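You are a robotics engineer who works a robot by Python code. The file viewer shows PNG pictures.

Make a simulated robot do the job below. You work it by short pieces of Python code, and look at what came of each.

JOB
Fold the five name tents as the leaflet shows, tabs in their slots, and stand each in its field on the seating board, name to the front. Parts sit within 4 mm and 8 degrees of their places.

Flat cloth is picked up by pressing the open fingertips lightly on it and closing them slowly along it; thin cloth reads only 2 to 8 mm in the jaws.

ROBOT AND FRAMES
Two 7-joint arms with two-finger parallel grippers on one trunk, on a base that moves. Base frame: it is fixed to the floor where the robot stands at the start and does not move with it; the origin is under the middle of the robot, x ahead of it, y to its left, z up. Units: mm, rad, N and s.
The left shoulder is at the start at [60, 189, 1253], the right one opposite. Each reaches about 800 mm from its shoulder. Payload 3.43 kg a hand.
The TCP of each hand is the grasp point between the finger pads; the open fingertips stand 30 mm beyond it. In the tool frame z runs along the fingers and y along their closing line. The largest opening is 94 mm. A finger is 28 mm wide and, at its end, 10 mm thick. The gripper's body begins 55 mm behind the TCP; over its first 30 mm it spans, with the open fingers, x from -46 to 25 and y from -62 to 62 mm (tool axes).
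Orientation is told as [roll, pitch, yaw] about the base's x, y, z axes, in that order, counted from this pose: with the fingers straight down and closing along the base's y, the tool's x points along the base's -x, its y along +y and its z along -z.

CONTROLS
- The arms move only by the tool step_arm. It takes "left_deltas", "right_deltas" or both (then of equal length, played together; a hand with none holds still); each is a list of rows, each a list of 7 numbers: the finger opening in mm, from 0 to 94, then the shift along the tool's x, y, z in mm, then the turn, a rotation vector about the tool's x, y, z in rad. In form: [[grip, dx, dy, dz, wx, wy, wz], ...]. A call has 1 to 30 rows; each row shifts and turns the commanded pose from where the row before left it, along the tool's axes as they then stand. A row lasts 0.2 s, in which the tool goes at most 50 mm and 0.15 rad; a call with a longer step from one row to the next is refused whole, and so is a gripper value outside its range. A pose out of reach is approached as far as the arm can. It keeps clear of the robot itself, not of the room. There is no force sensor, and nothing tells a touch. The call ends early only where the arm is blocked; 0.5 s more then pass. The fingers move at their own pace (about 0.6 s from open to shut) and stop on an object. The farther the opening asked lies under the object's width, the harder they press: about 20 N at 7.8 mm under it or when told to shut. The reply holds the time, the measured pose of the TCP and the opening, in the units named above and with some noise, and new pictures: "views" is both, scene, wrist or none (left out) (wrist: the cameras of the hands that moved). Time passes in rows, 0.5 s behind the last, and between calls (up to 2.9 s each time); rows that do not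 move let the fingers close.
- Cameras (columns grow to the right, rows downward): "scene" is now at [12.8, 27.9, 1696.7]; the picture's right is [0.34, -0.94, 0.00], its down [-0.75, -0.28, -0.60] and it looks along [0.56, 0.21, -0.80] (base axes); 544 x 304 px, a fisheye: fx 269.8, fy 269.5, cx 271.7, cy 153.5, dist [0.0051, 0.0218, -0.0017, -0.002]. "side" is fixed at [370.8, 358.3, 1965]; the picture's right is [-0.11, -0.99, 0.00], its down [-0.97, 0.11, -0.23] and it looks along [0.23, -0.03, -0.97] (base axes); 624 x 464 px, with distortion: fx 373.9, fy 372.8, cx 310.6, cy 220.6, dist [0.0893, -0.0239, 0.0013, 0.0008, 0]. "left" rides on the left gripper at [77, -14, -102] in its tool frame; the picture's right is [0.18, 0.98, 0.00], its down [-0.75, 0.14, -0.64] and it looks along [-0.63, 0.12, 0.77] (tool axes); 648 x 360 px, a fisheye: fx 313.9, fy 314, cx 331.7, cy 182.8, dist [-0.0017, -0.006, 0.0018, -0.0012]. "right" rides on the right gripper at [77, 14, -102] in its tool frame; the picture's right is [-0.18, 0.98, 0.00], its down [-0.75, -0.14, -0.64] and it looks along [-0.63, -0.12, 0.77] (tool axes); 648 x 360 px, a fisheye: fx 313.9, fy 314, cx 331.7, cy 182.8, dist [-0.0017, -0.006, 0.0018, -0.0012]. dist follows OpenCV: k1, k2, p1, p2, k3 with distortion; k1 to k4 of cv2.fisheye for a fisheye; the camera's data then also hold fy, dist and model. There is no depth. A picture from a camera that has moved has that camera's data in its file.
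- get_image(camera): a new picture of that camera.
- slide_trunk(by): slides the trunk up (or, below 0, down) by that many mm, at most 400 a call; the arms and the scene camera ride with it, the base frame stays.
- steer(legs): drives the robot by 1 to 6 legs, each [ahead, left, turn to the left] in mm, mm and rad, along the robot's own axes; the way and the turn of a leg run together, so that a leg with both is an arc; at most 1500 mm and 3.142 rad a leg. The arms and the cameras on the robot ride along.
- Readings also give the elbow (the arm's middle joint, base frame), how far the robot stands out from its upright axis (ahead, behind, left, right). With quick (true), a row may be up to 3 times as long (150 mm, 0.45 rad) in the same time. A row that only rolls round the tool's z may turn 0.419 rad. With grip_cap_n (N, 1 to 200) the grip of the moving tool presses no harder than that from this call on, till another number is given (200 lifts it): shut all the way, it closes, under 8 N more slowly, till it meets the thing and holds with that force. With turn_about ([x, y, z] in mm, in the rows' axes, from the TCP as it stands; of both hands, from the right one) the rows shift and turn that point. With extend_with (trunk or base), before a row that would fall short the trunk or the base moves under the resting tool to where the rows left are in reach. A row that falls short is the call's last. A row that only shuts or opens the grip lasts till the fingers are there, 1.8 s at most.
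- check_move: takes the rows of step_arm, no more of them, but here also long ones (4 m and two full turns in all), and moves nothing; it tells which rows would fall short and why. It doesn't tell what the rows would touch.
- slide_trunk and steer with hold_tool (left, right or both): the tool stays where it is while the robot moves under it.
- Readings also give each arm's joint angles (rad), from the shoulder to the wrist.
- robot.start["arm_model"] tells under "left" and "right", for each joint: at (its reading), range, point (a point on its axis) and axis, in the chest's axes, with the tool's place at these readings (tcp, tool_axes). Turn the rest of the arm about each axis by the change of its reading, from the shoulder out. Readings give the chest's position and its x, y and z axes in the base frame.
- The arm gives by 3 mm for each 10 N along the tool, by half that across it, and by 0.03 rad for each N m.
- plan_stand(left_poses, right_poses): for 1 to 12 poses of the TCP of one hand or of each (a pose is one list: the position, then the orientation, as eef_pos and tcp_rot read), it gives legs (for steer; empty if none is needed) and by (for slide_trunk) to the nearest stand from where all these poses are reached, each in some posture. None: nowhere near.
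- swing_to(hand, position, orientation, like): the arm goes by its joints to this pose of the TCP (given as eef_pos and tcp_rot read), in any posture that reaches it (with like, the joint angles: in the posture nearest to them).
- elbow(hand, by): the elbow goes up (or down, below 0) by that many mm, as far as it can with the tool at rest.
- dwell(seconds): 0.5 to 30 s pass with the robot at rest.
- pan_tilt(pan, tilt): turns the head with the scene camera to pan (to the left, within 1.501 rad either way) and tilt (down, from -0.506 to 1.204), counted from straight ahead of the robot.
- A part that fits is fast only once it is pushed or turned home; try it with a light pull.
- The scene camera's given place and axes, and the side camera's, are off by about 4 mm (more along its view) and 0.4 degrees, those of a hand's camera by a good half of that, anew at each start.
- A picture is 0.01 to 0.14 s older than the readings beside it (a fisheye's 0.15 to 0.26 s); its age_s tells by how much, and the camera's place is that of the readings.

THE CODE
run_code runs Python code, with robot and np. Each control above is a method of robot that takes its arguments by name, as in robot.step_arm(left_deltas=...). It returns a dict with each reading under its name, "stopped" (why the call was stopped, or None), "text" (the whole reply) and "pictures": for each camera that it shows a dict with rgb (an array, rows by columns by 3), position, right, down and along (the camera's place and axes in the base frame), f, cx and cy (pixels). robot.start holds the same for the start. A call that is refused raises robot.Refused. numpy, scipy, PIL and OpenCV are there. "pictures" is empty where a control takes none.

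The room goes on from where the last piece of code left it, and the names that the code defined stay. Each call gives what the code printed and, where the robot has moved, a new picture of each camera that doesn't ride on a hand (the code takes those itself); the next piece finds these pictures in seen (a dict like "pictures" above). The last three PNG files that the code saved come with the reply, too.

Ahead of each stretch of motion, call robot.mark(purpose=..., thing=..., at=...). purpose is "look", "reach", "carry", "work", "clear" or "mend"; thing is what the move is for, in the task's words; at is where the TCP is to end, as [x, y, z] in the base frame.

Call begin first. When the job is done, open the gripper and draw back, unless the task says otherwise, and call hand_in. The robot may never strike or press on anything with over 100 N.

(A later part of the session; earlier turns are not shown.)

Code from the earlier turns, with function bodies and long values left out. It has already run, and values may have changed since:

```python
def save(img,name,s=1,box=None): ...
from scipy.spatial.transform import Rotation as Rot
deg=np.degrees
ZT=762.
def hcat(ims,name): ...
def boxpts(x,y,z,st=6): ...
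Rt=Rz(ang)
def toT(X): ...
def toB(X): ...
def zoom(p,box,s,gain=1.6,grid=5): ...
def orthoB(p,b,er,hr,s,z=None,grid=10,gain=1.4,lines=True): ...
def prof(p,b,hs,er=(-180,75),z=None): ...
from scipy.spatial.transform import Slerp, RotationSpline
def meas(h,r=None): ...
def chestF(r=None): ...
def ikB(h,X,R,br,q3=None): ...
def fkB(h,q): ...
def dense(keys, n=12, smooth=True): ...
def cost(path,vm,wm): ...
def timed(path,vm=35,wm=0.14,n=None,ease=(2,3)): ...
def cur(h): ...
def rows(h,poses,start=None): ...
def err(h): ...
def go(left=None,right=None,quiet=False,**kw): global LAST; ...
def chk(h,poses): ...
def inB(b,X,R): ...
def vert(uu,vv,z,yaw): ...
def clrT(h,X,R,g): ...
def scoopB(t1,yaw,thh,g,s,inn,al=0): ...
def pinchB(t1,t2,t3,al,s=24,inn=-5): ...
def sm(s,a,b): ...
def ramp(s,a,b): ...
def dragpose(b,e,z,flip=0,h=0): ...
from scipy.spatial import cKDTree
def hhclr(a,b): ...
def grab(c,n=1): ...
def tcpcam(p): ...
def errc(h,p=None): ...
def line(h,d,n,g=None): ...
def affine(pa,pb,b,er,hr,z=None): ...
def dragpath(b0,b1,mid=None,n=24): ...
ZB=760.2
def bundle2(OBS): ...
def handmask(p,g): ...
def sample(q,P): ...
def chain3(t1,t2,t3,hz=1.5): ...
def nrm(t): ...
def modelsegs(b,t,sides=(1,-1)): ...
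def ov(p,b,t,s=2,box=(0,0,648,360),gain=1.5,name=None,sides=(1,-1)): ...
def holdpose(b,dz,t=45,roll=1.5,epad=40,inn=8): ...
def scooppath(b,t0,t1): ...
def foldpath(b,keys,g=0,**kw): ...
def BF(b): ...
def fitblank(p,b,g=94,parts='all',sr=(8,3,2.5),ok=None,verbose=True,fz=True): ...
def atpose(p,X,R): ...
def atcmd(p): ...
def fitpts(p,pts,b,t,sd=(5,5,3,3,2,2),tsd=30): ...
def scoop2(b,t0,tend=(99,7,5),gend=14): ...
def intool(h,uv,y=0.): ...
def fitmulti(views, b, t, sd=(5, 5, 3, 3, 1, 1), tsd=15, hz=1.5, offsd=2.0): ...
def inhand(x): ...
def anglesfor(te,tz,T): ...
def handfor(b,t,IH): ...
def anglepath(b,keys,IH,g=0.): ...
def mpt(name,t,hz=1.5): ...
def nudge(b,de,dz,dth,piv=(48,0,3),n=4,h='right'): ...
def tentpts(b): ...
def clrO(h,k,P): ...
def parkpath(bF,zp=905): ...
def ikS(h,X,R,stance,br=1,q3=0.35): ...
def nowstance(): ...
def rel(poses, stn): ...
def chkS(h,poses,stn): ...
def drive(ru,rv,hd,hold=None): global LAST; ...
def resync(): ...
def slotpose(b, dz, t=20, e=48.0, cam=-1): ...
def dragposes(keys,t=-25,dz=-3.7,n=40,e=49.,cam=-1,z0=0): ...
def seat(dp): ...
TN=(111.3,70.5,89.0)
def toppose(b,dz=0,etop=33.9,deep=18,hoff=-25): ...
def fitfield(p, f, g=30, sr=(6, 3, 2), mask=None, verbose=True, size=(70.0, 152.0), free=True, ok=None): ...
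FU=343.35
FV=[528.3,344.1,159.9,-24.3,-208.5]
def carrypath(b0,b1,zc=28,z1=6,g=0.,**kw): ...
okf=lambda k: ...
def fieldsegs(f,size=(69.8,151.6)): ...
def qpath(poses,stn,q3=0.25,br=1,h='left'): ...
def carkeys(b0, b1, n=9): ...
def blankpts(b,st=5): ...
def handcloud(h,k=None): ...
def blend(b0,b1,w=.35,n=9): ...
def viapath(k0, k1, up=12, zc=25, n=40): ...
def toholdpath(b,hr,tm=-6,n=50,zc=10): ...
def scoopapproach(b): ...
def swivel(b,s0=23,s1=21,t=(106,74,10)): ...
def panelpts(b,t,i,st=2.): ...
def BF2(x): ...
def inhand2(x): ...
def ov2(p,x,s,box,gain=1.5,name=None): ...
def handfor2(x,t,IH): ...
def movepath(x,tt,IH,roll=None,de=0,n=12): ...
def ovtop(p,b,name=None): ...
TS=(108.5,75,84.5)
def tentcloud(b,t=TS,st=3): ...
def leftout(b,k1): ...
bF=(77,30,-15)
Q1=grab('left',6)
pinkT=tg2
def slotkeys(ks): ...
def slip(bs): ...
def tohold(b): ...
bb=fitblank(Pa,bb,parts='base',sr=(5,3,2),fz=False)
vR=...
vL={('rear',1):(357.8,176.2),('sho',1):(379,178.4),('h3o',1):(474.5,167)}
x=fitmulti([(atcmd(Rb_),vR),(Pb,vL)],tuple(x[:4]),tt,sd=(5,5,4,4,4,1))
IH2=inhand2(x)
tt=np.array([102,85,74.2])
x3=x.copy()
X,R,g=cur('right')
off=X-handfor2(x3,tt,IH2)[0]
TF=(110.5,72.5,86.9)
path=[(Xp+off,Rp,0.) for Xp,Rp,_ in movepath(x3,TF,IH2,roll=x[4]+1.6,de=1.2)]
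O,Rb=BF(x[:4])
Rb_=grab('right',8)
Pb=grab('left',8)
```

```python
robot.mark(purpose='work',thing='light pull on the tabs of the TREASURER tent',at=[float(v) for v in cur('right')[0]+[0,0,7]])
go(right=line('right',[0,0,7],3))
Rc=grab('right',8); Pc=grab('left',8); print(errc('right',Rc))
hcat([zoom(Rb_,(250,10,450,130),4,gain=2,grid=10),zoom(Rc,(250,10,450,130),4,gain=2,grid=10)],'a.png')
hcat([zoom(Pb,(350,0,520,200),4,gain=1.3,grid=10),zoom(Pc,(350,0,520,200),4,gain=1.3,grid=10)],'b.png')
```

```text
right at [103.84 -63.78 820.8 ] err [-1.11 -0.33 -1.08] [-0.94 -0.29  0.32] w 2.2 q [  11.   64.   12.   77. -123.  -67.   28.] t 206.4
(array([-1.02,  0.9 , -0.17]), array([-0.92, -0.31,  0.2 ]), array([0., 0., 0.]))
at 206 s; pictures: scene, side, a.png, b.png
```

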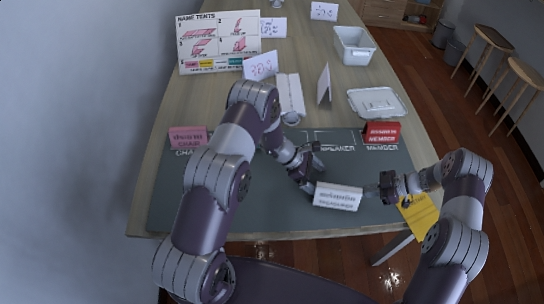

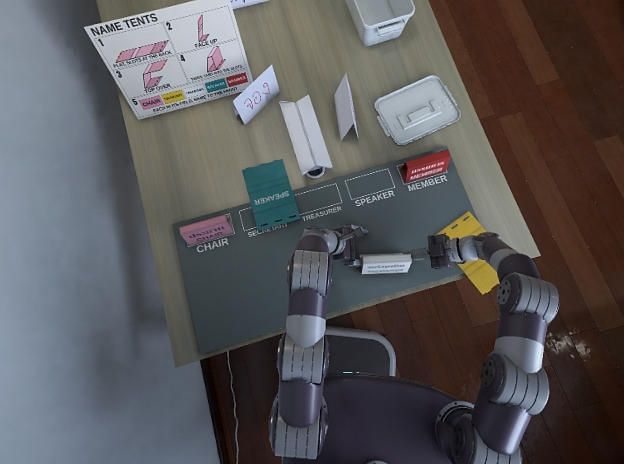

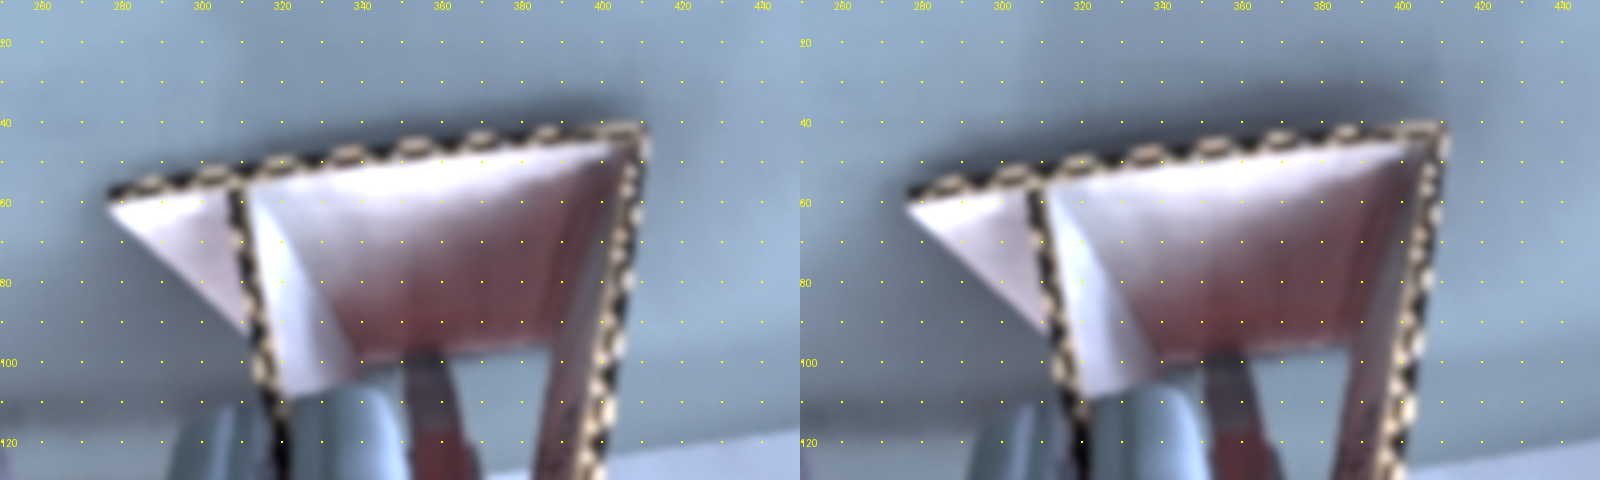

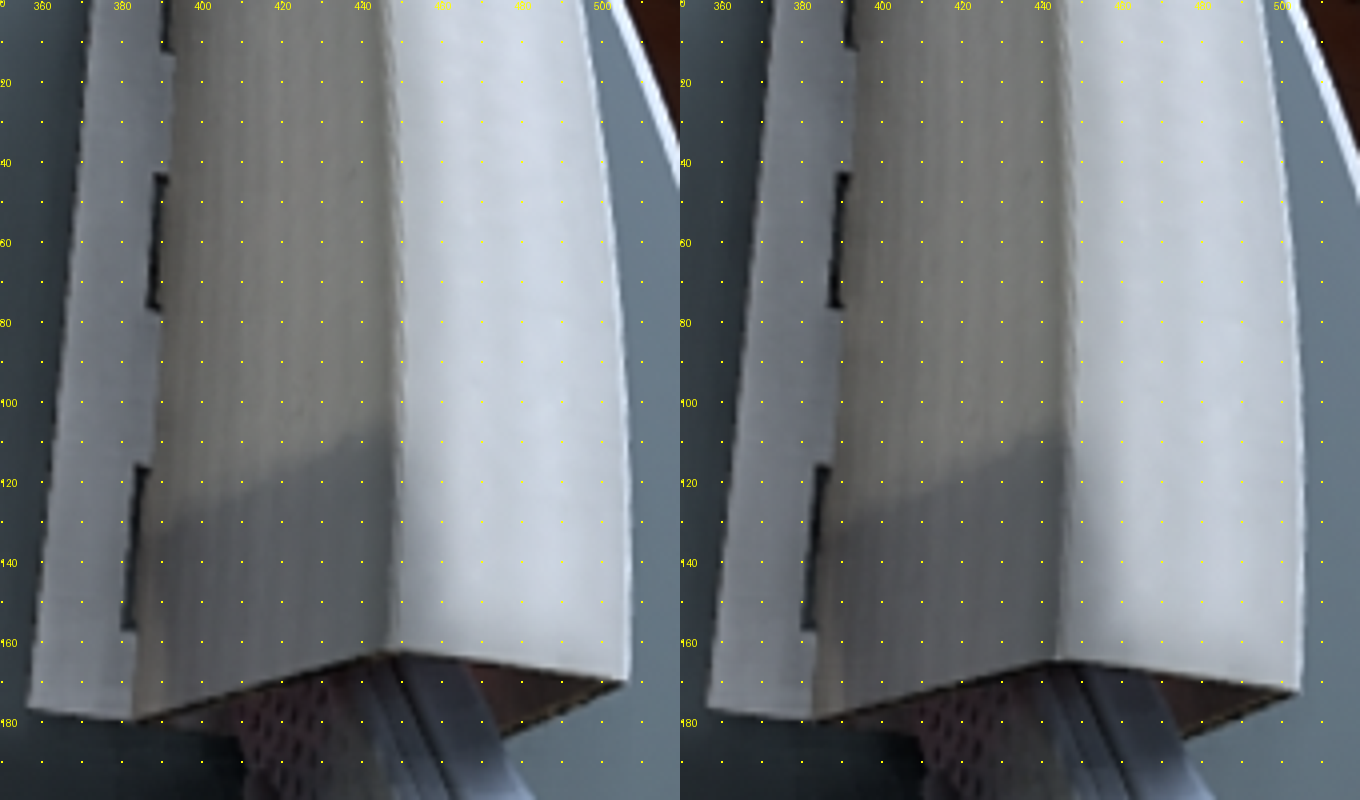

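```python
O,Rb=BF((78,30,-14.6)); X,R,g=cur('right'); X1=X+[0,0,-4]
pp=[(X+[0,0,-2.2],R,0.),(X1,R,0.),(X1,R,13.)]+timed(dense([(X1,R,13.),(X1+Rb@[0,-30,10],R,13.)]),vm=12,ease=(1,1))
robot.mark(purpose='clear',thing='TREASURER name tent',at=[float(v) for v in pp[-1][0]])
go(right=pp)
Rc=grab('right',6); Pc=grab('left',6)
bb2=fitblank(Pc,bb,parts='base',sr=(6,3,2),fz=False,ok=lambda f:(f[0]=='edge' and f[3]==1) or (f[0]=='edge' and f[4]==1 and f[1]>52))
hcat([zoom(Rc,(260,10,420,190),5,gain=1.6,grid=10),ov(Pc,bb2,TS,4,(340,0,560,220),gain=1.2)],'a.png')
```

```text
right at [ 97.43 -93.31 829.8 ] err [ 0.05 -0.83  1.92] [ 0.02 -0.05 -0.24] w 13.1 q [  15.   65.   11.   74. -127.  -70.   30.] t 208.5
left [ 80.24  28.78 -12.19  -0.8 ] {('edge', 0, 1): (2, 0.0), ('edge', 1, 0): (13, 0.0)}
at 208 s; pictures: scene, side, a.png
```

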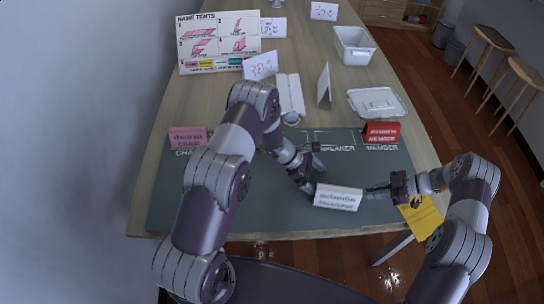

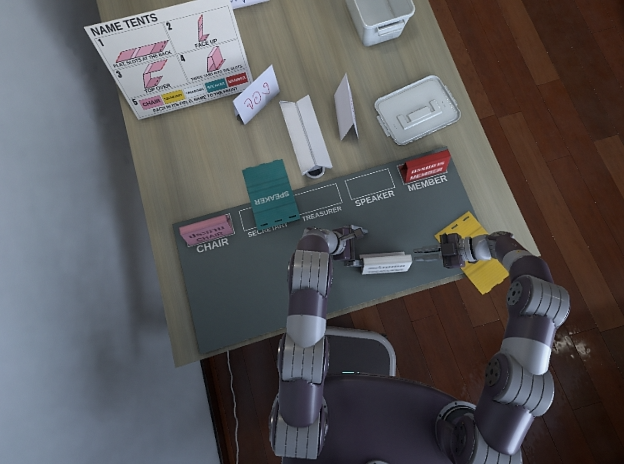

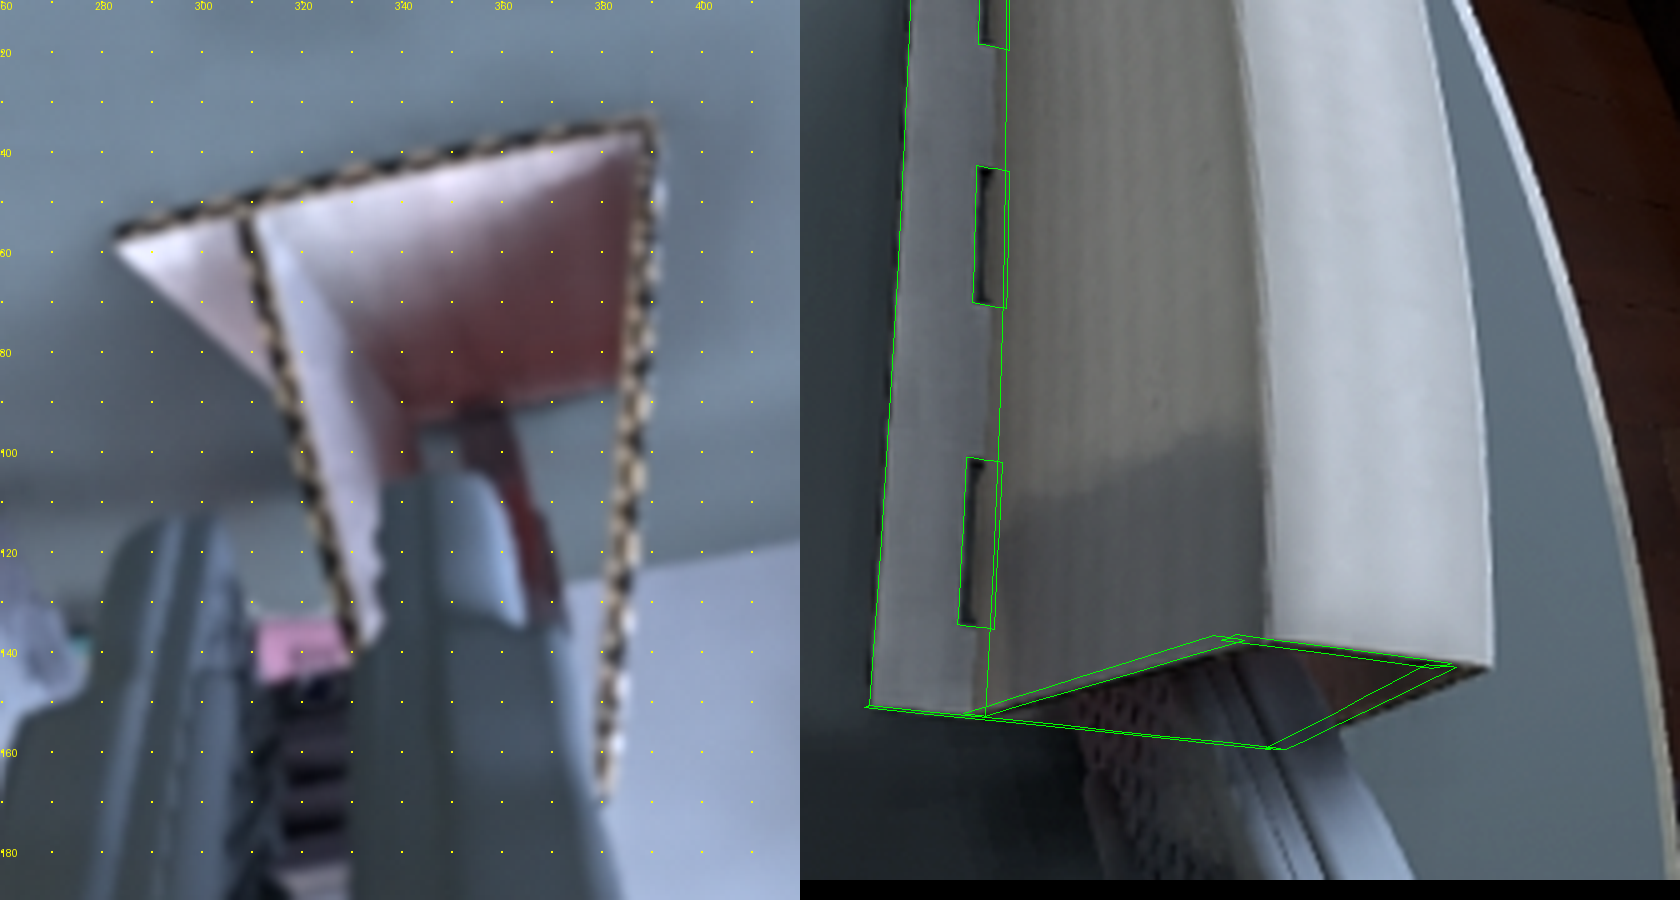

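```python
vR={('rear',-1):(282,58.6),('h1',-1):(386.5,38.5),('sh',-1):(311,53),('sho',-1):(306.5,54.5)}
vL={('rear',1):(357.3,176.5),('sho',1):(383,179.5),('h3o',1):(457.5,159.5),('h2o',1):(513.5,166.8)}
x=fitmulti([(Pc,vL),(atcmd(Rc),vR)],bb2,(106,78,82),sd=(1,1,.3,1,.3,.3))
print(x[6:9].sum(),chain3(*x[6:9])[3])
hcat([ov2(Pc,x,4,(340,0,560,220),gain=1.2),zoom(Q1,(280,0,400,120),7,gain=1.3,grid=10)],'a.png')
```

```text
b [ 80.19  29.   -12.16  -1.21] roll,pitch [0.18 0.01] t [105.44  82.3   78.17] off [ 1.08  0.78 -0.21  0.01  0.6  -0.04]
[-0.2  0.   0.5 -0.9 -3.9  0.4  1.9  0.   0.5  0.4 -0.1  0.   1.2 -0.1  0.1  0.1  0.2 -1.6  0.3  0.4 -0.5  0.4]
265.9086221202862 [46.52  0.    1.04]
at 208 s; pictures: a.png
```

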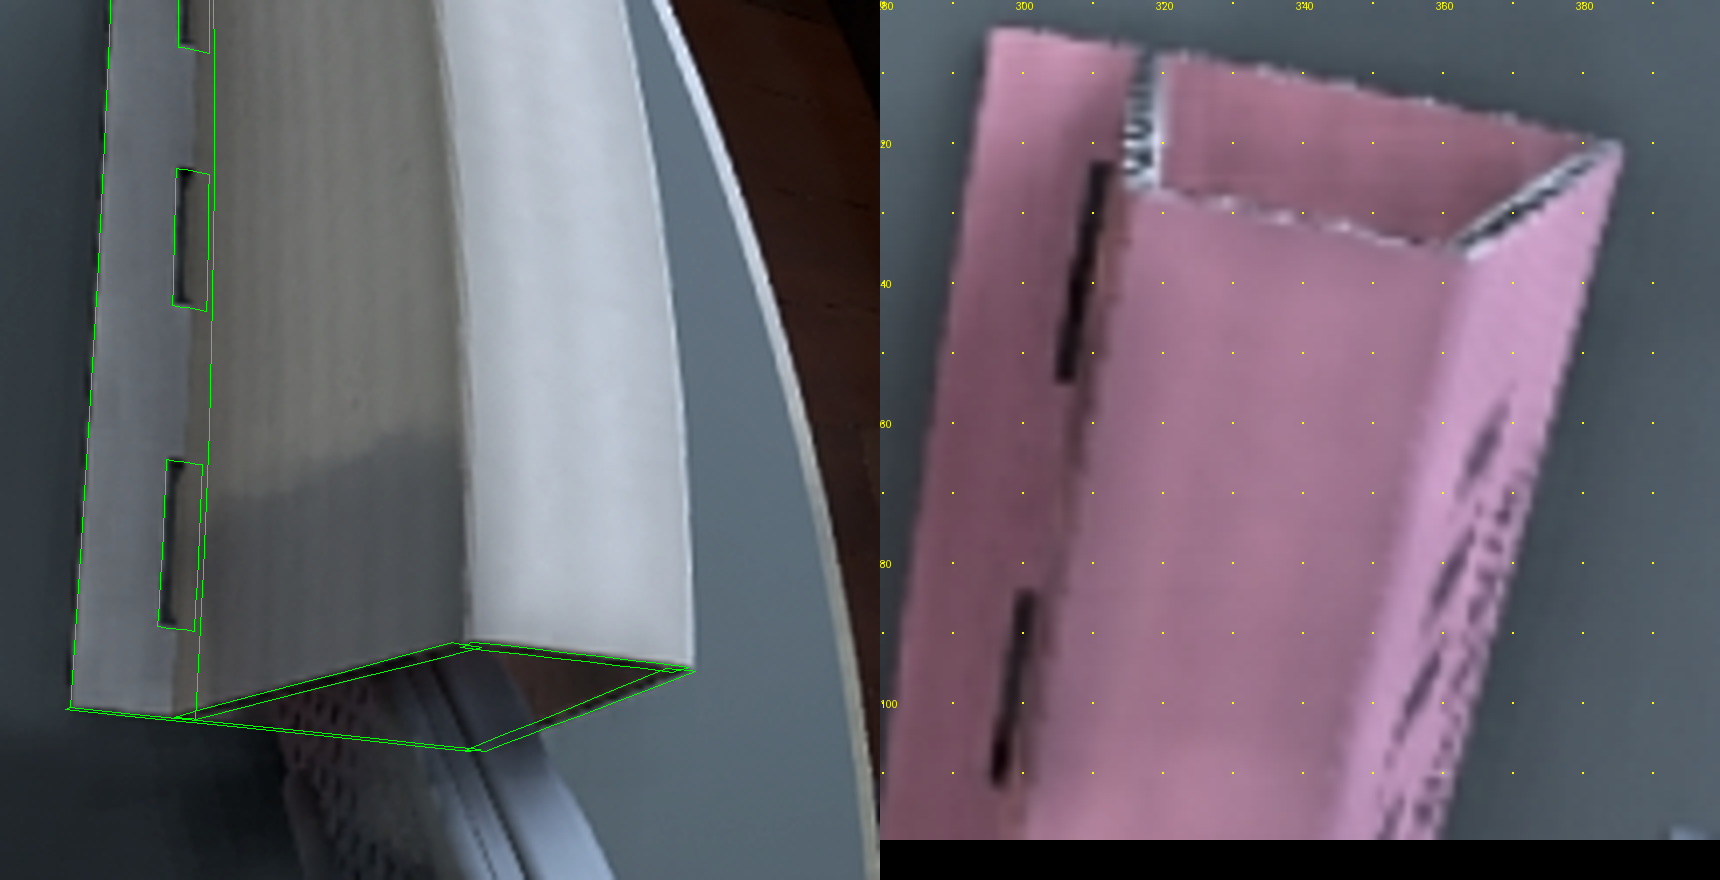

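```python
bT=(80.0,29.5,-12.3); TW=tuple(x[6:9]); print(ZT,ZB)
tk=slotkeys([(340,304.6,180),(285,305,179),(232,322,148),(196,365,115),(188,410,92)])
for rv in (-80,-20,40,80):
    stn=(-258,rv,-22.3,1094)
    print(rv,'place',qpath([toppose((FU+2,FV[2],0),z) for z in (0,28)],stn)[:,5].round(),'grip',qpath([toppose(bT,0)],stn)[0].round())
    for t in (-20,-25):
      dp,bs=dragposes(tk,t,-3.7,8,49,-1)
      for q3 in (0.25,1.0):
        Q=qpath(dp,stn,q3); print('   teal',t,q3,Q[:,4:].round().T.tolist())
dp,bs=dragposes(tk,-25,-3.7,16,49,-1); slip(bs)
roll=boxpts((448,700),(75,200),(0,10),5)@Rt.T+toB([0,0,ZB])
for nm,P in (('roll',roll),('white',tentpts(bT)),('pink',tentpts(pinkT)),('f3',tentpts((FU,FV[2],0))),('f2',tentpts((FU,FV[1],0)))):
    T=cKDTree(P); print(nm,[round(T.query(blankpts(tuple(b)))[0].min()) for b in bs])
```

```text
762.0 760.2
-80 place [48. 51.] grip [  5.  30.  14. 135.  -0.   0.  95.]
   teal -20 0.25 [[35.0, 56.0, 68.0, 54.0, 42.0, 31.0, 22.0, 15.0], [17.0, 13.0, 15.0, 23.0, 31.0, 39.0, 49.0, 60.0], [118.0, 92.0, 70.0, 61.0, 54.0, 47.0, 39.0, 31.0]]
   teal -20 1.0 [[22.0, 32.0, 42.0, 39.0, 33.0, 26.0, 19.0, 13.0], [28.0, 21.0, 21.0, 30.0, 39.0, 49.0, 60.0, 77.0], [132.0, 118.0, 98.0, 78.0, 65.0, 54.0, 45.0, 35.0]]
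   teal -25 0.25 [[65.0, 91.0, 92.0, 66.0, 49.0, 35.0, 25.0, 17.0], [14.0, 14.0, 18.0, 26.0, 34.0, 44.0, 55.0, 68.0], [87.0, 56.0, 44.0, 47.0, 46.0, 42.0, 37.0, 30.0]]
   teal -25 1.0 [[37.0, 55.0, 62.0, 50.0, 39.0, 30.0, 22.0, nan], [21.0, 17.0, 20.0, 31.0, 42.0, 54.0, 68.0, nan], [116.0, 94.0, 75.0, 66.0, 58.0, 50.0, 43.0, nan]]
-20 place [47. 50.] grip [ -7.  31.  14. 130.  -0.   4. 107.]
   teal -20 0.25 [[45.0, 87.0, 100.0, 75.0, 57.0, 40.0, 28.0, 19.0], [11.0, 9.0, 12.0, 18.0, 24.0, 31.0, 39.0, 49.0], [113.0, 68.0, 45.0, 45.0, 44.0, 41.0, 37.0, 30.0]]
   teal -20 1.0 [[23.0, 39.0, 56.0, 51.0, 42.0, 32.0, 23.0, 16.0], [20.0, 14.0, 14.0, 23.0, 31.0, 40.0, 49.0, 60.0], [136.0, 116.0, 89.0, 72.0, 61.0, 52.0, 43.0, 35.0]]
   teal -25 0.25 [[95.0, 124.0, 120.0, 88.0, 64.0, 44.0, 31.0, 20.0], [10.0, 14.0, 18.0, 22.0, 28.0, 36.0, 45.0, 56.0], [63.0, 30.0, 22.0, 30.0, 35.0, 36.0, 33.0, 28.0]]
   teal -25 1.0 [[46.0, 78.0, 86.0, 65.0, 49.0, 36.0, 26.0, 18.0], [14.0, 12.0, 15.0, 25.0, 34.0, 44.0, 55.0, 68.0], [112.0, 77.0, 57.0, 55.0, 51.0, 46.0, 40.0, 33.0]]
40 place [48. 50.] grip [-16.  33.  14. 122.  -0.  10. 116.]
   teal -20 0.25 [[60.0, 127.0, 131.0, 102.0, 78.0, 55.0, 37.0, 24.0], [6.0, 8.0, 13.0, 16.0, 20.0, 25.0, 31.0, 40.0], [105.0, 35.0, 21.0, 26.0, 29.0, 33.0, 33.0, 29.0]]
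   teal -20 1.0 [[22.0, 48.0, 78.0, 67.0, 54.0, 40.0, 29.0, 20.0], [15.0, 8.0, 10.0, 17.0, 24.0, 32.0, 40.0, 50.0], [144.0, 115.0, 75.0, 62.0, 55.0, 49.0, 42.0, 35.0]]
   teal -25 0.25 [[131.0, 149.0, 143.0, 112.0, 84.0, 58.0, 39.0, 26.0], [9.0, 16.0, 21.0, 22.0, 25.0, 29.0, 37.0, 46.0], [34.0, 13.0, 8.0, 13.0, 20.0, 27.0, 29.0, 27.0]]
   teal -25 1.0 [[57.0, 112.0, 116.0, 85.0, 64.0, 46.0, 32.0, 22.0], [8.0, 9.0, 14.0, 21.0, 27.0, 36.0, 45.0, 56.0], [108.0, 51.0, 36.0, 42.0, 43.0, 42.0, 38.0, 32.0]]
80 place [49. 52.] grip [-22.  35.  14. 116.  -0.  15. 122.]
   teal -20 0.25 [[75.0, 149.0, 147.0, 119.0, 94.0, 67.0, 45.0, 29.0], [4.0, 8.0, 14.0, 17.0, 19.0, 22.0, 27.0, 35.0], [95.0, 19.0, 11.0, 15.0, 19.0, 25.0, 29.0, 28.0]]
   teal -20 1.0 [[17.0, 53.0, 99.0, 81.0, 64.0, 48.0, 34.0, 24.0], [12.0, 5.0, 8.0, 15.0, 21.0, 27.0, 35.0, 44.0], [153.0, 116.0, 60.0, 54.0, 49.0, 46.0, 41.0, 35.0]]
   teal -25 0.25 [[151.0, 161.0, 154.0, 126.0, 99.0, 70.0, 47.0, 31.0], [9.0, 17.0, 22.0, 23.0, 24.0, 27.0, 33.0, 41.0], [19.0, 6.0, 3.0, 5.0, 10.0, 19.0, 25.0, 25.0]]
   teal -25 1.0 [[65.0, 137.0, 134.0, 100.0, 75.0, 54.0, 38.0, 26.0], [5.0, 8.0, 14.0, 19.0, 25.0, 32.0, 40.0, 50.0], [105.0, 31.0, 23.0, 32.0, 36.0, 38.0, 36.0, 32.0]]
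 R [-8310. -2801. -1304.  -197.   -97.   -73.   -74.   -92.  -101.  -104.  -101.   -93.  -105.  -119.  -127.] 
 across/along [-0.  -0.  -0.  -0.1 -0.1 -0.1 -0.   0.  -0.  -0.  -0.  -0.  -0.1 -0.1 -0. ]
roll [33, 32, 31, 29, 15, 2, 20, 33, 41, 47, 59, 81, 105, 130, 156, 181]
white [232, 215, 201, 189, 180, 175, 176, 173, 165, 151, 133, 109, 86, 76, 83, 98]
pink [81, 81, 81, 81, 85, 90, 96, 100, 103, 103, 102, 100, 98, 95, 91, 87]
f3 [1, 2, 2, 1, 1, 0, 0, 0, 0, 0, 0, 0, 2, 24, 49, 75]
f2 [2, 2, 2, 0, 0, 0, 0, 0, 1, 0, 1, 10, 28, 44, 61, 77]
at 208 s; pictures: none, as the robot has not moved
```

```python
stT=(-258,10,-22.3,1094); TT=-22
tk=slotkeys([(340,304.6,180),(268,305,179),(215,322,148),(180,365,115),(172,410,92)])
dp,bs=dragposes(tk,TT,-3.7,16,49,-1)
for nm,P in (('roll',roll),('white',tentpts(bT))):
    T=cKDTree(P); print(nm,min(round(T.query(blankpts(tuple(b)))[0].min()) for b in bs))
print(qpath(dp,stT,.4)[::2,4:].round().T.tolist(), chkS('left',dp,stT))
hov=slotpose(tk[0],42,-10,75,-1)+(76.,); hr=rel([hov],stT)[0]; print(toT(hr[0]),qpath([hov],stT,.4).round())
def leftout2(b,k1,fr=(0,0,0,.12)):
    O,Rb=BF(b); X,R,g=cur('left'); X1,R1,g1=k1; sl=Slerp([0,1],Rot.from_matrix([R,R1])); B=lambda v:Rb@np.array(v,float)
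    Xa=X+[0,0,11]
    P=[X,Xa,Xa+B([0,30,24]),Xa+B([8,95,50]),X1]
    return dense([(p,sl(f).as_matrix(),q) for p,f,q in zip(P,list(fr)+[1],[g,g,g,g,g1])])
lp=leftout2(bT,hr); TC=tentcloud(bT,TW); PC=tentcloud(pinkT)
print([round(clrO('left',k,TC)) for k in lp[8:30:2]], min(round(clrO('left',k,PC)) for k in lp))
print('drive',[round(clrO('left',(hr[0]+(hov[0]-hr[0])*f,hr[1],76.),PC)) for f in np.linspace(0,1,8)])
rpt=timed(parkpath(bF),wm=.145); lpt=timed(lp,vm=28,wm=.12,ease=(3,3),n=len(rpt)); print(len(lpt),len(rpt))
print([round(clrO('right',k,TC)) for k in rpt[:5]], [round(clrT('left',*k)) for k in lpt])
print(qpath(lpt,nowstance())[::2,4:].round().T)
print(robot.check_move(left_deltas=rows('left',lpt))['text'],robot.check_move(right_deltas=rows('right',rpt))['text'])
```

```text
roll 7
white 69
[[68.0, 119.0, 134.0, 111.0, 82.0, 58.0, 40.0, 27.0], [8.0, 9.0, 14.0, 18.0, 21.0, 26.0, 33.0, 42.0], [94.0, 40.0, 19.0, 21.0, 28.0, 32.0, 33.0, 30.0]] (7, 'every row is in reach')
[276.14 519.59 837.18] [[ 41.  42.  23.  81.   8.  24. 154.]]
[1, 2, 3, 5, 5, 5, 5, 5, 6, 10, 18] 57
drive [59, 53, 47, 40, 36, 51, 77, 104]
22 20
[15, 23, 32, 36, 40] [-1, 11, 23, 36, 48, 52, 50, 49, 48, 46, 46, 45, 44, 44, 44, 44, 43, 43, 43, 42, 42, 42]
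[[ 79.  76.  73.  73.  74.  73.  69.  60.  45.  24.  11.]
 [ 45.  47.  46.  42.  37.  32.  28.  23.  20.  20.  22.]
 [ 24.  26.  30.  35.  42.  50.  62.  79. 103. 132. 150.]]
every row is in reach every row is in reach
at 208 s; pictures: scene, side
```

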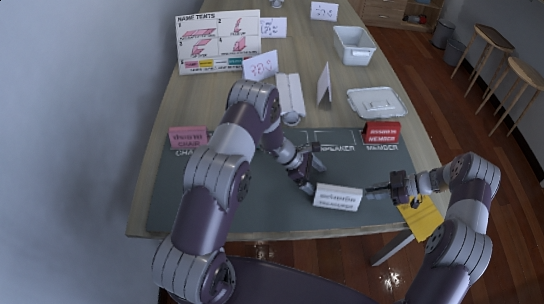

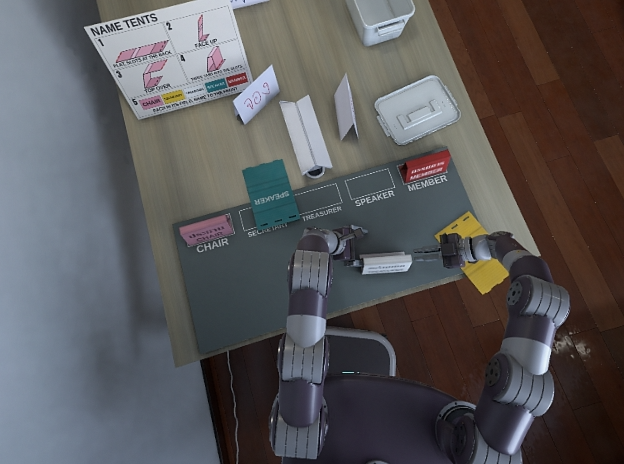

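```python
X,R,g=cur('left'); lpt=[(X+[0,0,6],R,g)]+timed(lp[9:],vm=28,wm=.12,ease=(3,3),n=len(rpt))
robot.mark(purpose='reach',thing='SPEAKER name tent blank',at=[float(v) for v in slotpose(tk[0],0,TT,49,-1)[0]])
go(left=lpt,right=rpt)
drive(*stT[:3])
P4=grab('left',6); save(P4['rgb'],'a.png',2)
te=fitblank(atcmd(P4),(388,304.6,180,4),g=76,parts='base',sr=(10,5,3))
```

```text
left at [275.34 521.23 836.4 ] err [-0.81  1.64 -0.78] [ 0.28 -0.2   0.07] w 77.0 q [ 41.  56.  -6. 101.   9.  20. 153.] t 214.2
right at [-95.28 -27.52 906.9 ] err [-1.8  -2.78  1.9 ] [-0.    0.15 -0.09] w 82.3 q [  45.   34.   48.  112. -111.  -75. -149.] t 214.2
stopped None stance [-258.1   10.   -22.3 1093.6] t 216.3
left [320.6  304.88 836.36] [ 41.  56.  -6. 100.  10.  20. 152.]
right [ -50.58 -242.94  906.33] [  45.   34.   48.  111. -111.  -75. -149.]
left [387.55 303.95 180.04   6.12] {('edge', 0, -1): (9, -0.03), ('edge', 0, 1): (10, -0.41), ('edge', 1, 0): (11, 0.29), ('send', 0, -1): (6, -0.25), ('send', 0, 1): (6, 0.01), ('slot', 1, 0): (9, -0.21)}
at 216 s; pictures: scene, side, a.png
```

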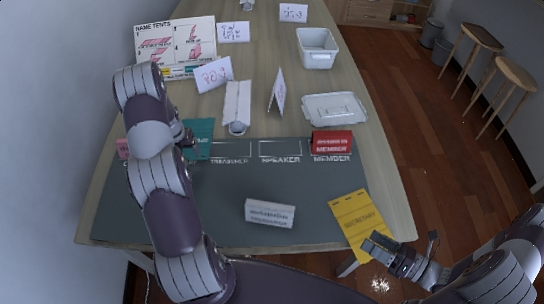

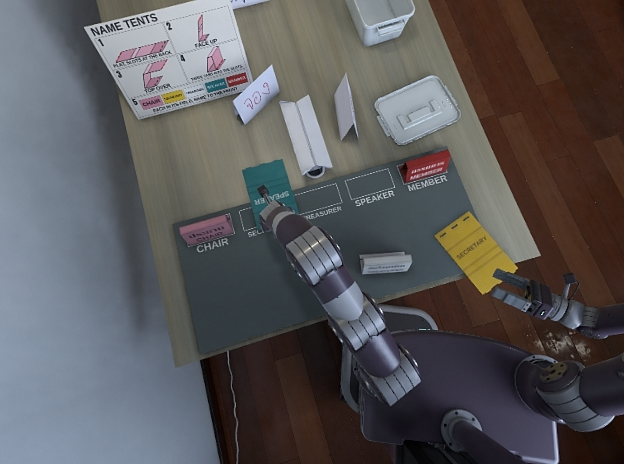

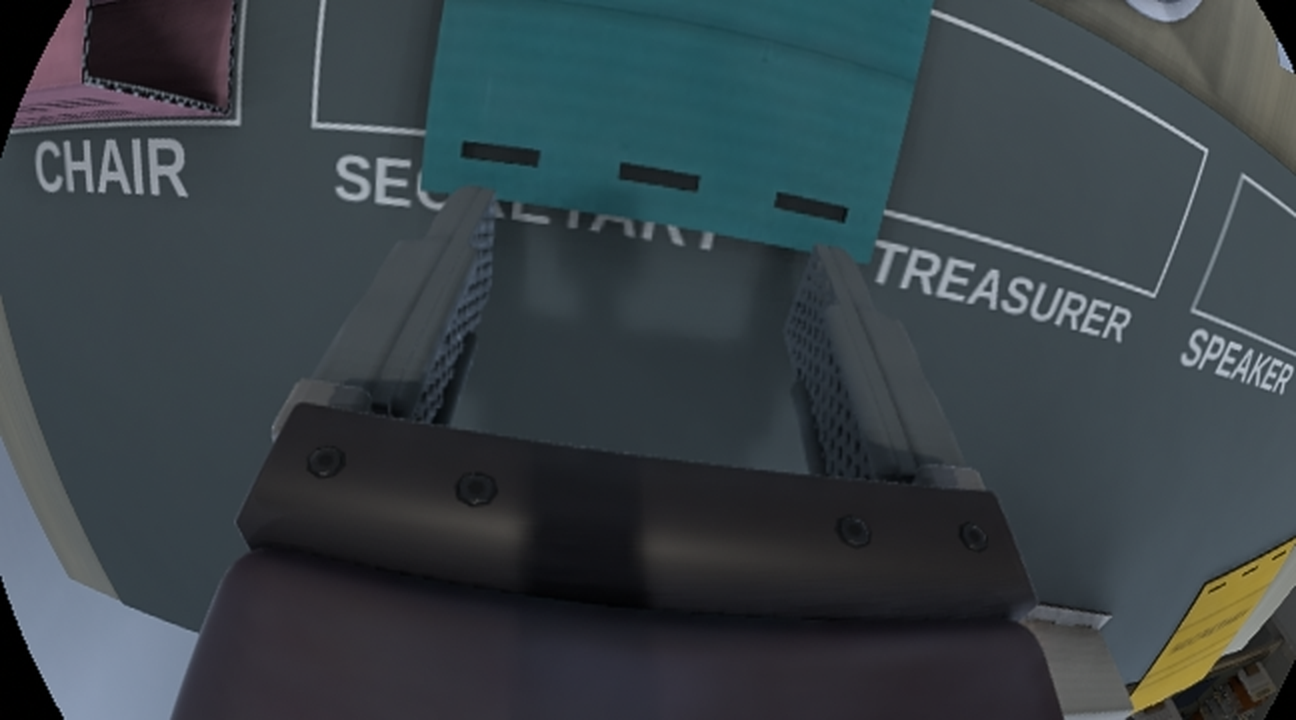

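```python
hv=slotpose(te,5.5,TT,49.4,-1)+(76.,)
pp=timed(dense([cur('left'),slotpose(te,17,-18,55,-1)+(76.,),hv]),vm=12,wm=.05,ease=(1,2)); print(len(pp),[round(clrT('left',*k)) for k in pp])
go(left=pp)
P5=grab('left',6); te=fitblank(atcmd(P5),te,g=76,parts='base',ok=lambda f:f[1]>30); print(errc('left',P5))
ov(atcmd(P5),te,(0,0,0),2.2,name='a.png',gain=1.2)
```

```text
6 [39, 33, 26, 19, 14, 12]
left at [341.41 303.62 809.  ] err [ 1.52 -0.3   1.12] [ 0.11 -0.12 -0.05] w 77.0 q [42. 49. 17. 91. 70.  8. 92.] t 217.9
left [387.69 305.21 179.91   7.82] {('edge', 1, 0): (8, 0.05), ('send', 0, -1): (2, 0.09), ('send', 0, 1): (2, 0.09), ('slot', 1, 0): (3, -0.1)}
(array([-1.46,  1.28,  0.11]), array([ 0.14, -0.08,  0.  ]), array([0., 0., 0.]))
at 218 s; pictures: scene, side, a.png
```

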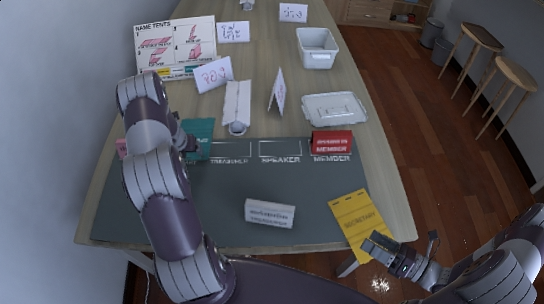

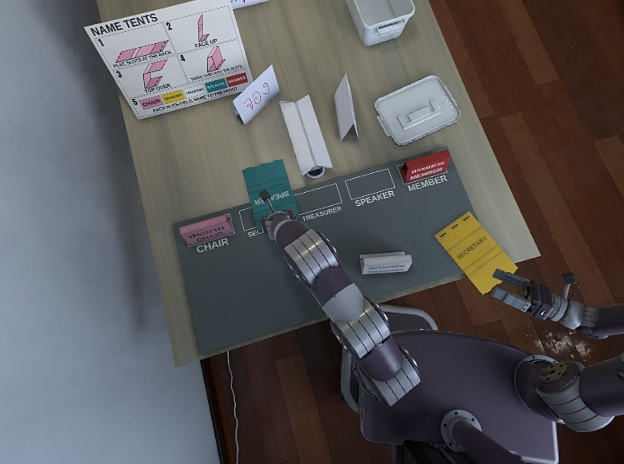

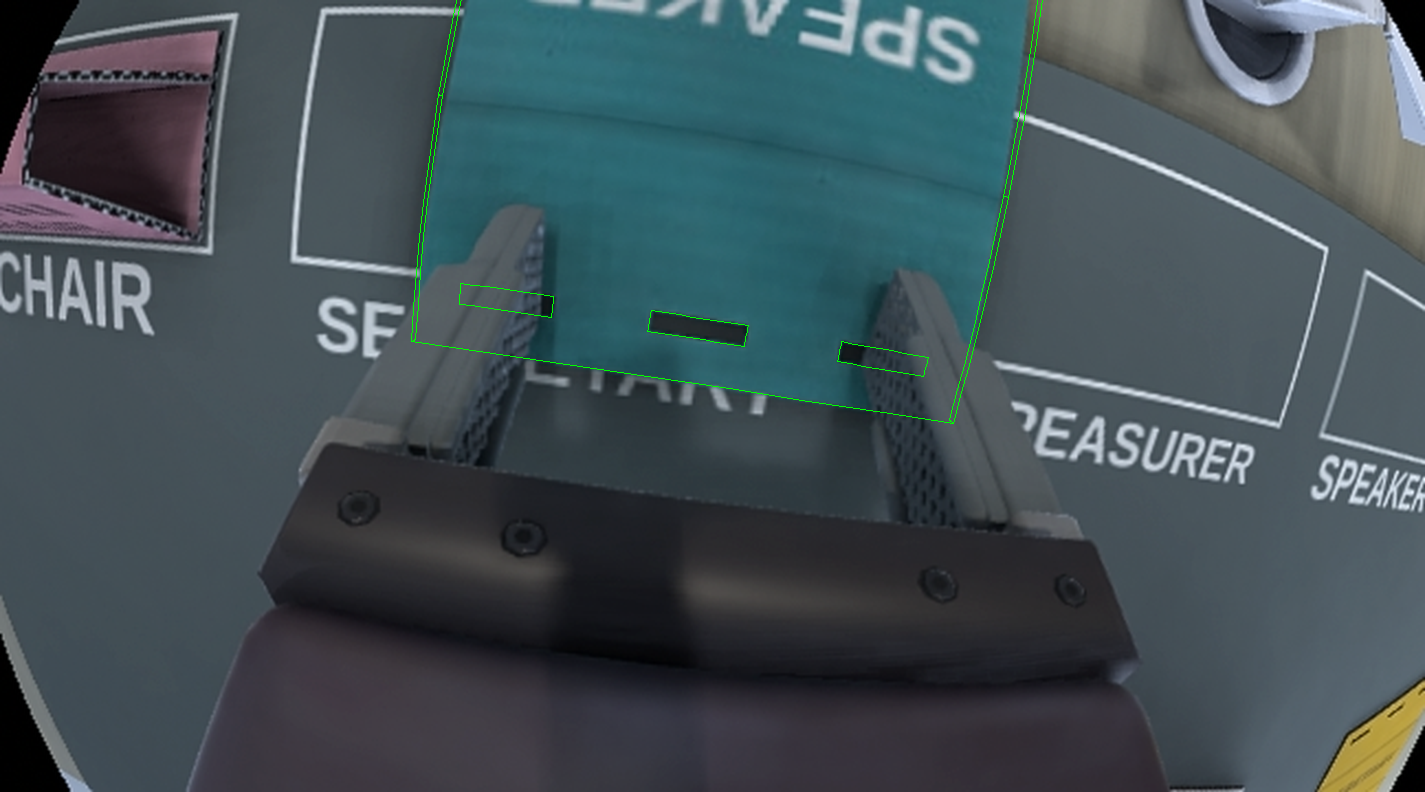

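```python
tk=slotkeys([(339.2,305.2,179.9),(262,307,179.5),(208,326,150),(174,370,117),(166,415,92)])
dp,bs=dragposes(tk,TT,-3.6,50,49.4,-1)
for nm,P in (('roll',roll),('white',tentpts(bT)),('pink',tentpts(pinkT))):
    T=cKDTree(P); print(nm,min(round(T.query(blankpts(tuple(b)))[0].min()) for b in bs))
X0,R0_,g=dp[0]; st=[(X0+[0,0,z]+Rt@[d,0,0],R0_,g) for z,d in ((11.5,.5),(8,.4),(4.5,.2),(1.5,0),(0,0))]
tp=timed(dp,vm=15,wm=.11); print(len(tp)); r=robot.check_move(left_deltas=rows('left',st+tp)); print(r['text'])
if 'every row' in r['text']:
    robot.mark(purpose='carry',thing='SPEAKER name tent blank, off the fields',at=[float(v) for v in dp[-1][0]])
    go(left=st+tp)
    P6=grab('left',6); te2=fitblank(atcmd(P6),tk[-1],g=76); print(errc('left',P6))
    ov(atcmd(P6),tk[-1],(0,0,0),2.2,name='a.png',gain=1.2)
```

```text
roll 14
white 74
pink 79
23
every row is in reach
left at [164.75 416.09 794.3 ] err [-1.27  1.43  1.64] [-0.12  0.05 -0.04] w 77.2 q [71. 44. 39. 65. 20. 50. 28.] t 223.8
left [170.76 366.59  92.4   -2.18] {('edge', 0, -1): (7, 0.06), ('edge', 0, 1): (7, 0.05), ('edge', 1, 0): (6, 0.01), ('line', 0): (17, -0.03), ('send', 0, -1): (2, -0.01), ('send', 0, 1): (2, -0.01), ('slot', 1, 0): (3, -0.25)}
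(array([-1.36,  1.17, -0.39]), array([-0.19,  0.05, -0.06]), array([0., 0., 0.]))
at 224 s; pictures: scene, side, a.png
```

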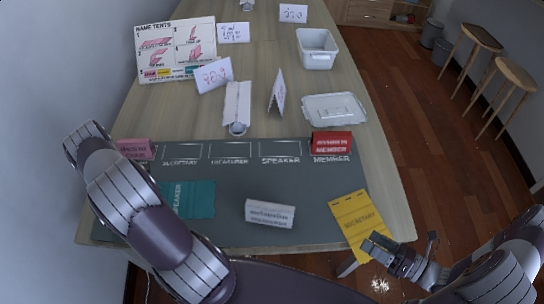

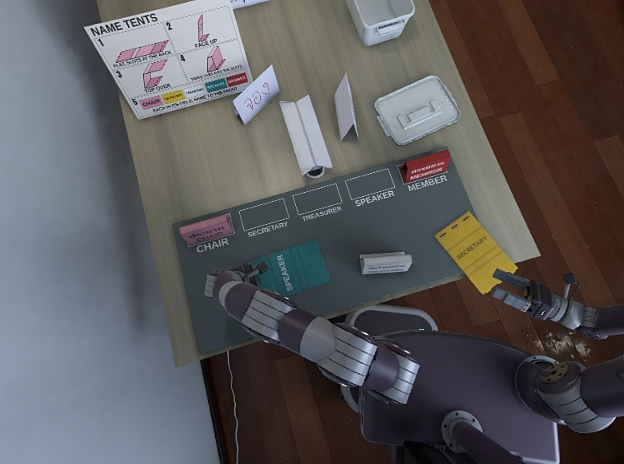

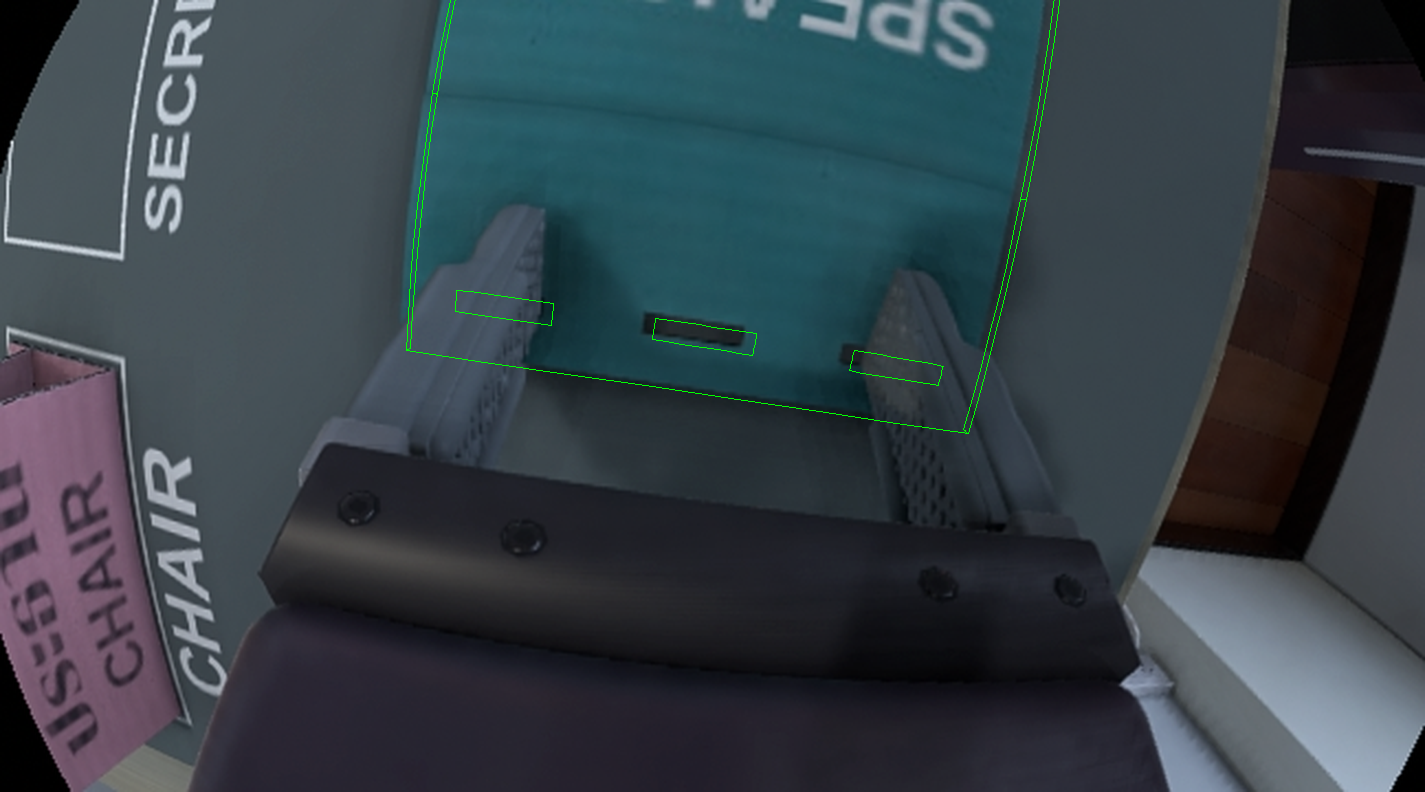

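```python
ET=29.5; k1=toppose(bT,32,etop=ET)+(56.,); X,R,g=cur('left'); sl=Slerp([0,1],Rot.from_matrix([R,k1[1]]))
path=dense([(X,R,g),(X+[0,0,14],R,g),(X+Rt@[-12,-90,62],sl(.3).as_matrix(),72.),(k1[0]+Rt@[18,150,8],sl(.75).as_matrix(),60.),k1])
pp=timed(path,vm=32,wm=.12,ease=(3,3)); print(len(pp),[round(clrO('left',k,TC)) for k in pp]); print(qpath(pp,nowstance(),.5)[::2,4:].round().T)
r=robot.check_move(left_deltas=rows('left',pp)); print(r['text'])
if 'every row' in r['text']:
    robot.mark(purpose='reach',thing='top of the TREASURER name tent',at=[float(v) for v in toppose(bT,0,etop=ET)[0]])
    go(left=pp)
    Q1=grab('left',6)
    hcat([ov(atcmd(Q1),bT,TW,4,(240,0,460,220),gain=1.2),zoom(Q1,(240,0,460,220),4,gain=1.2,grid=10)],'a.png')
```

```text
18 [287, 288, 274, 249, 222, 195, 168, 141, 114, 87, 60, 35, 24, 23, 23, 22, 22, 21]
[[ 21.  20.  22.  25.  27.  26.  20.   7.   1.]
 [ 48.  44.  35.  27.  20.  14.  11.  12.  14.]
 [ 28.  28.  29.  32.  38.  50.  70.  96. 110.]]
every row is in reach
left at [102.68  -1.66 877.3 ] err [-0.81 -0.45  0.1 ] [0.07 0.04 0.19] w 56.4 q [-12.   8.  42. 111.  -0.  18. 113.] t 228.0
at 228 s; pictures: scene, side, a.png
```

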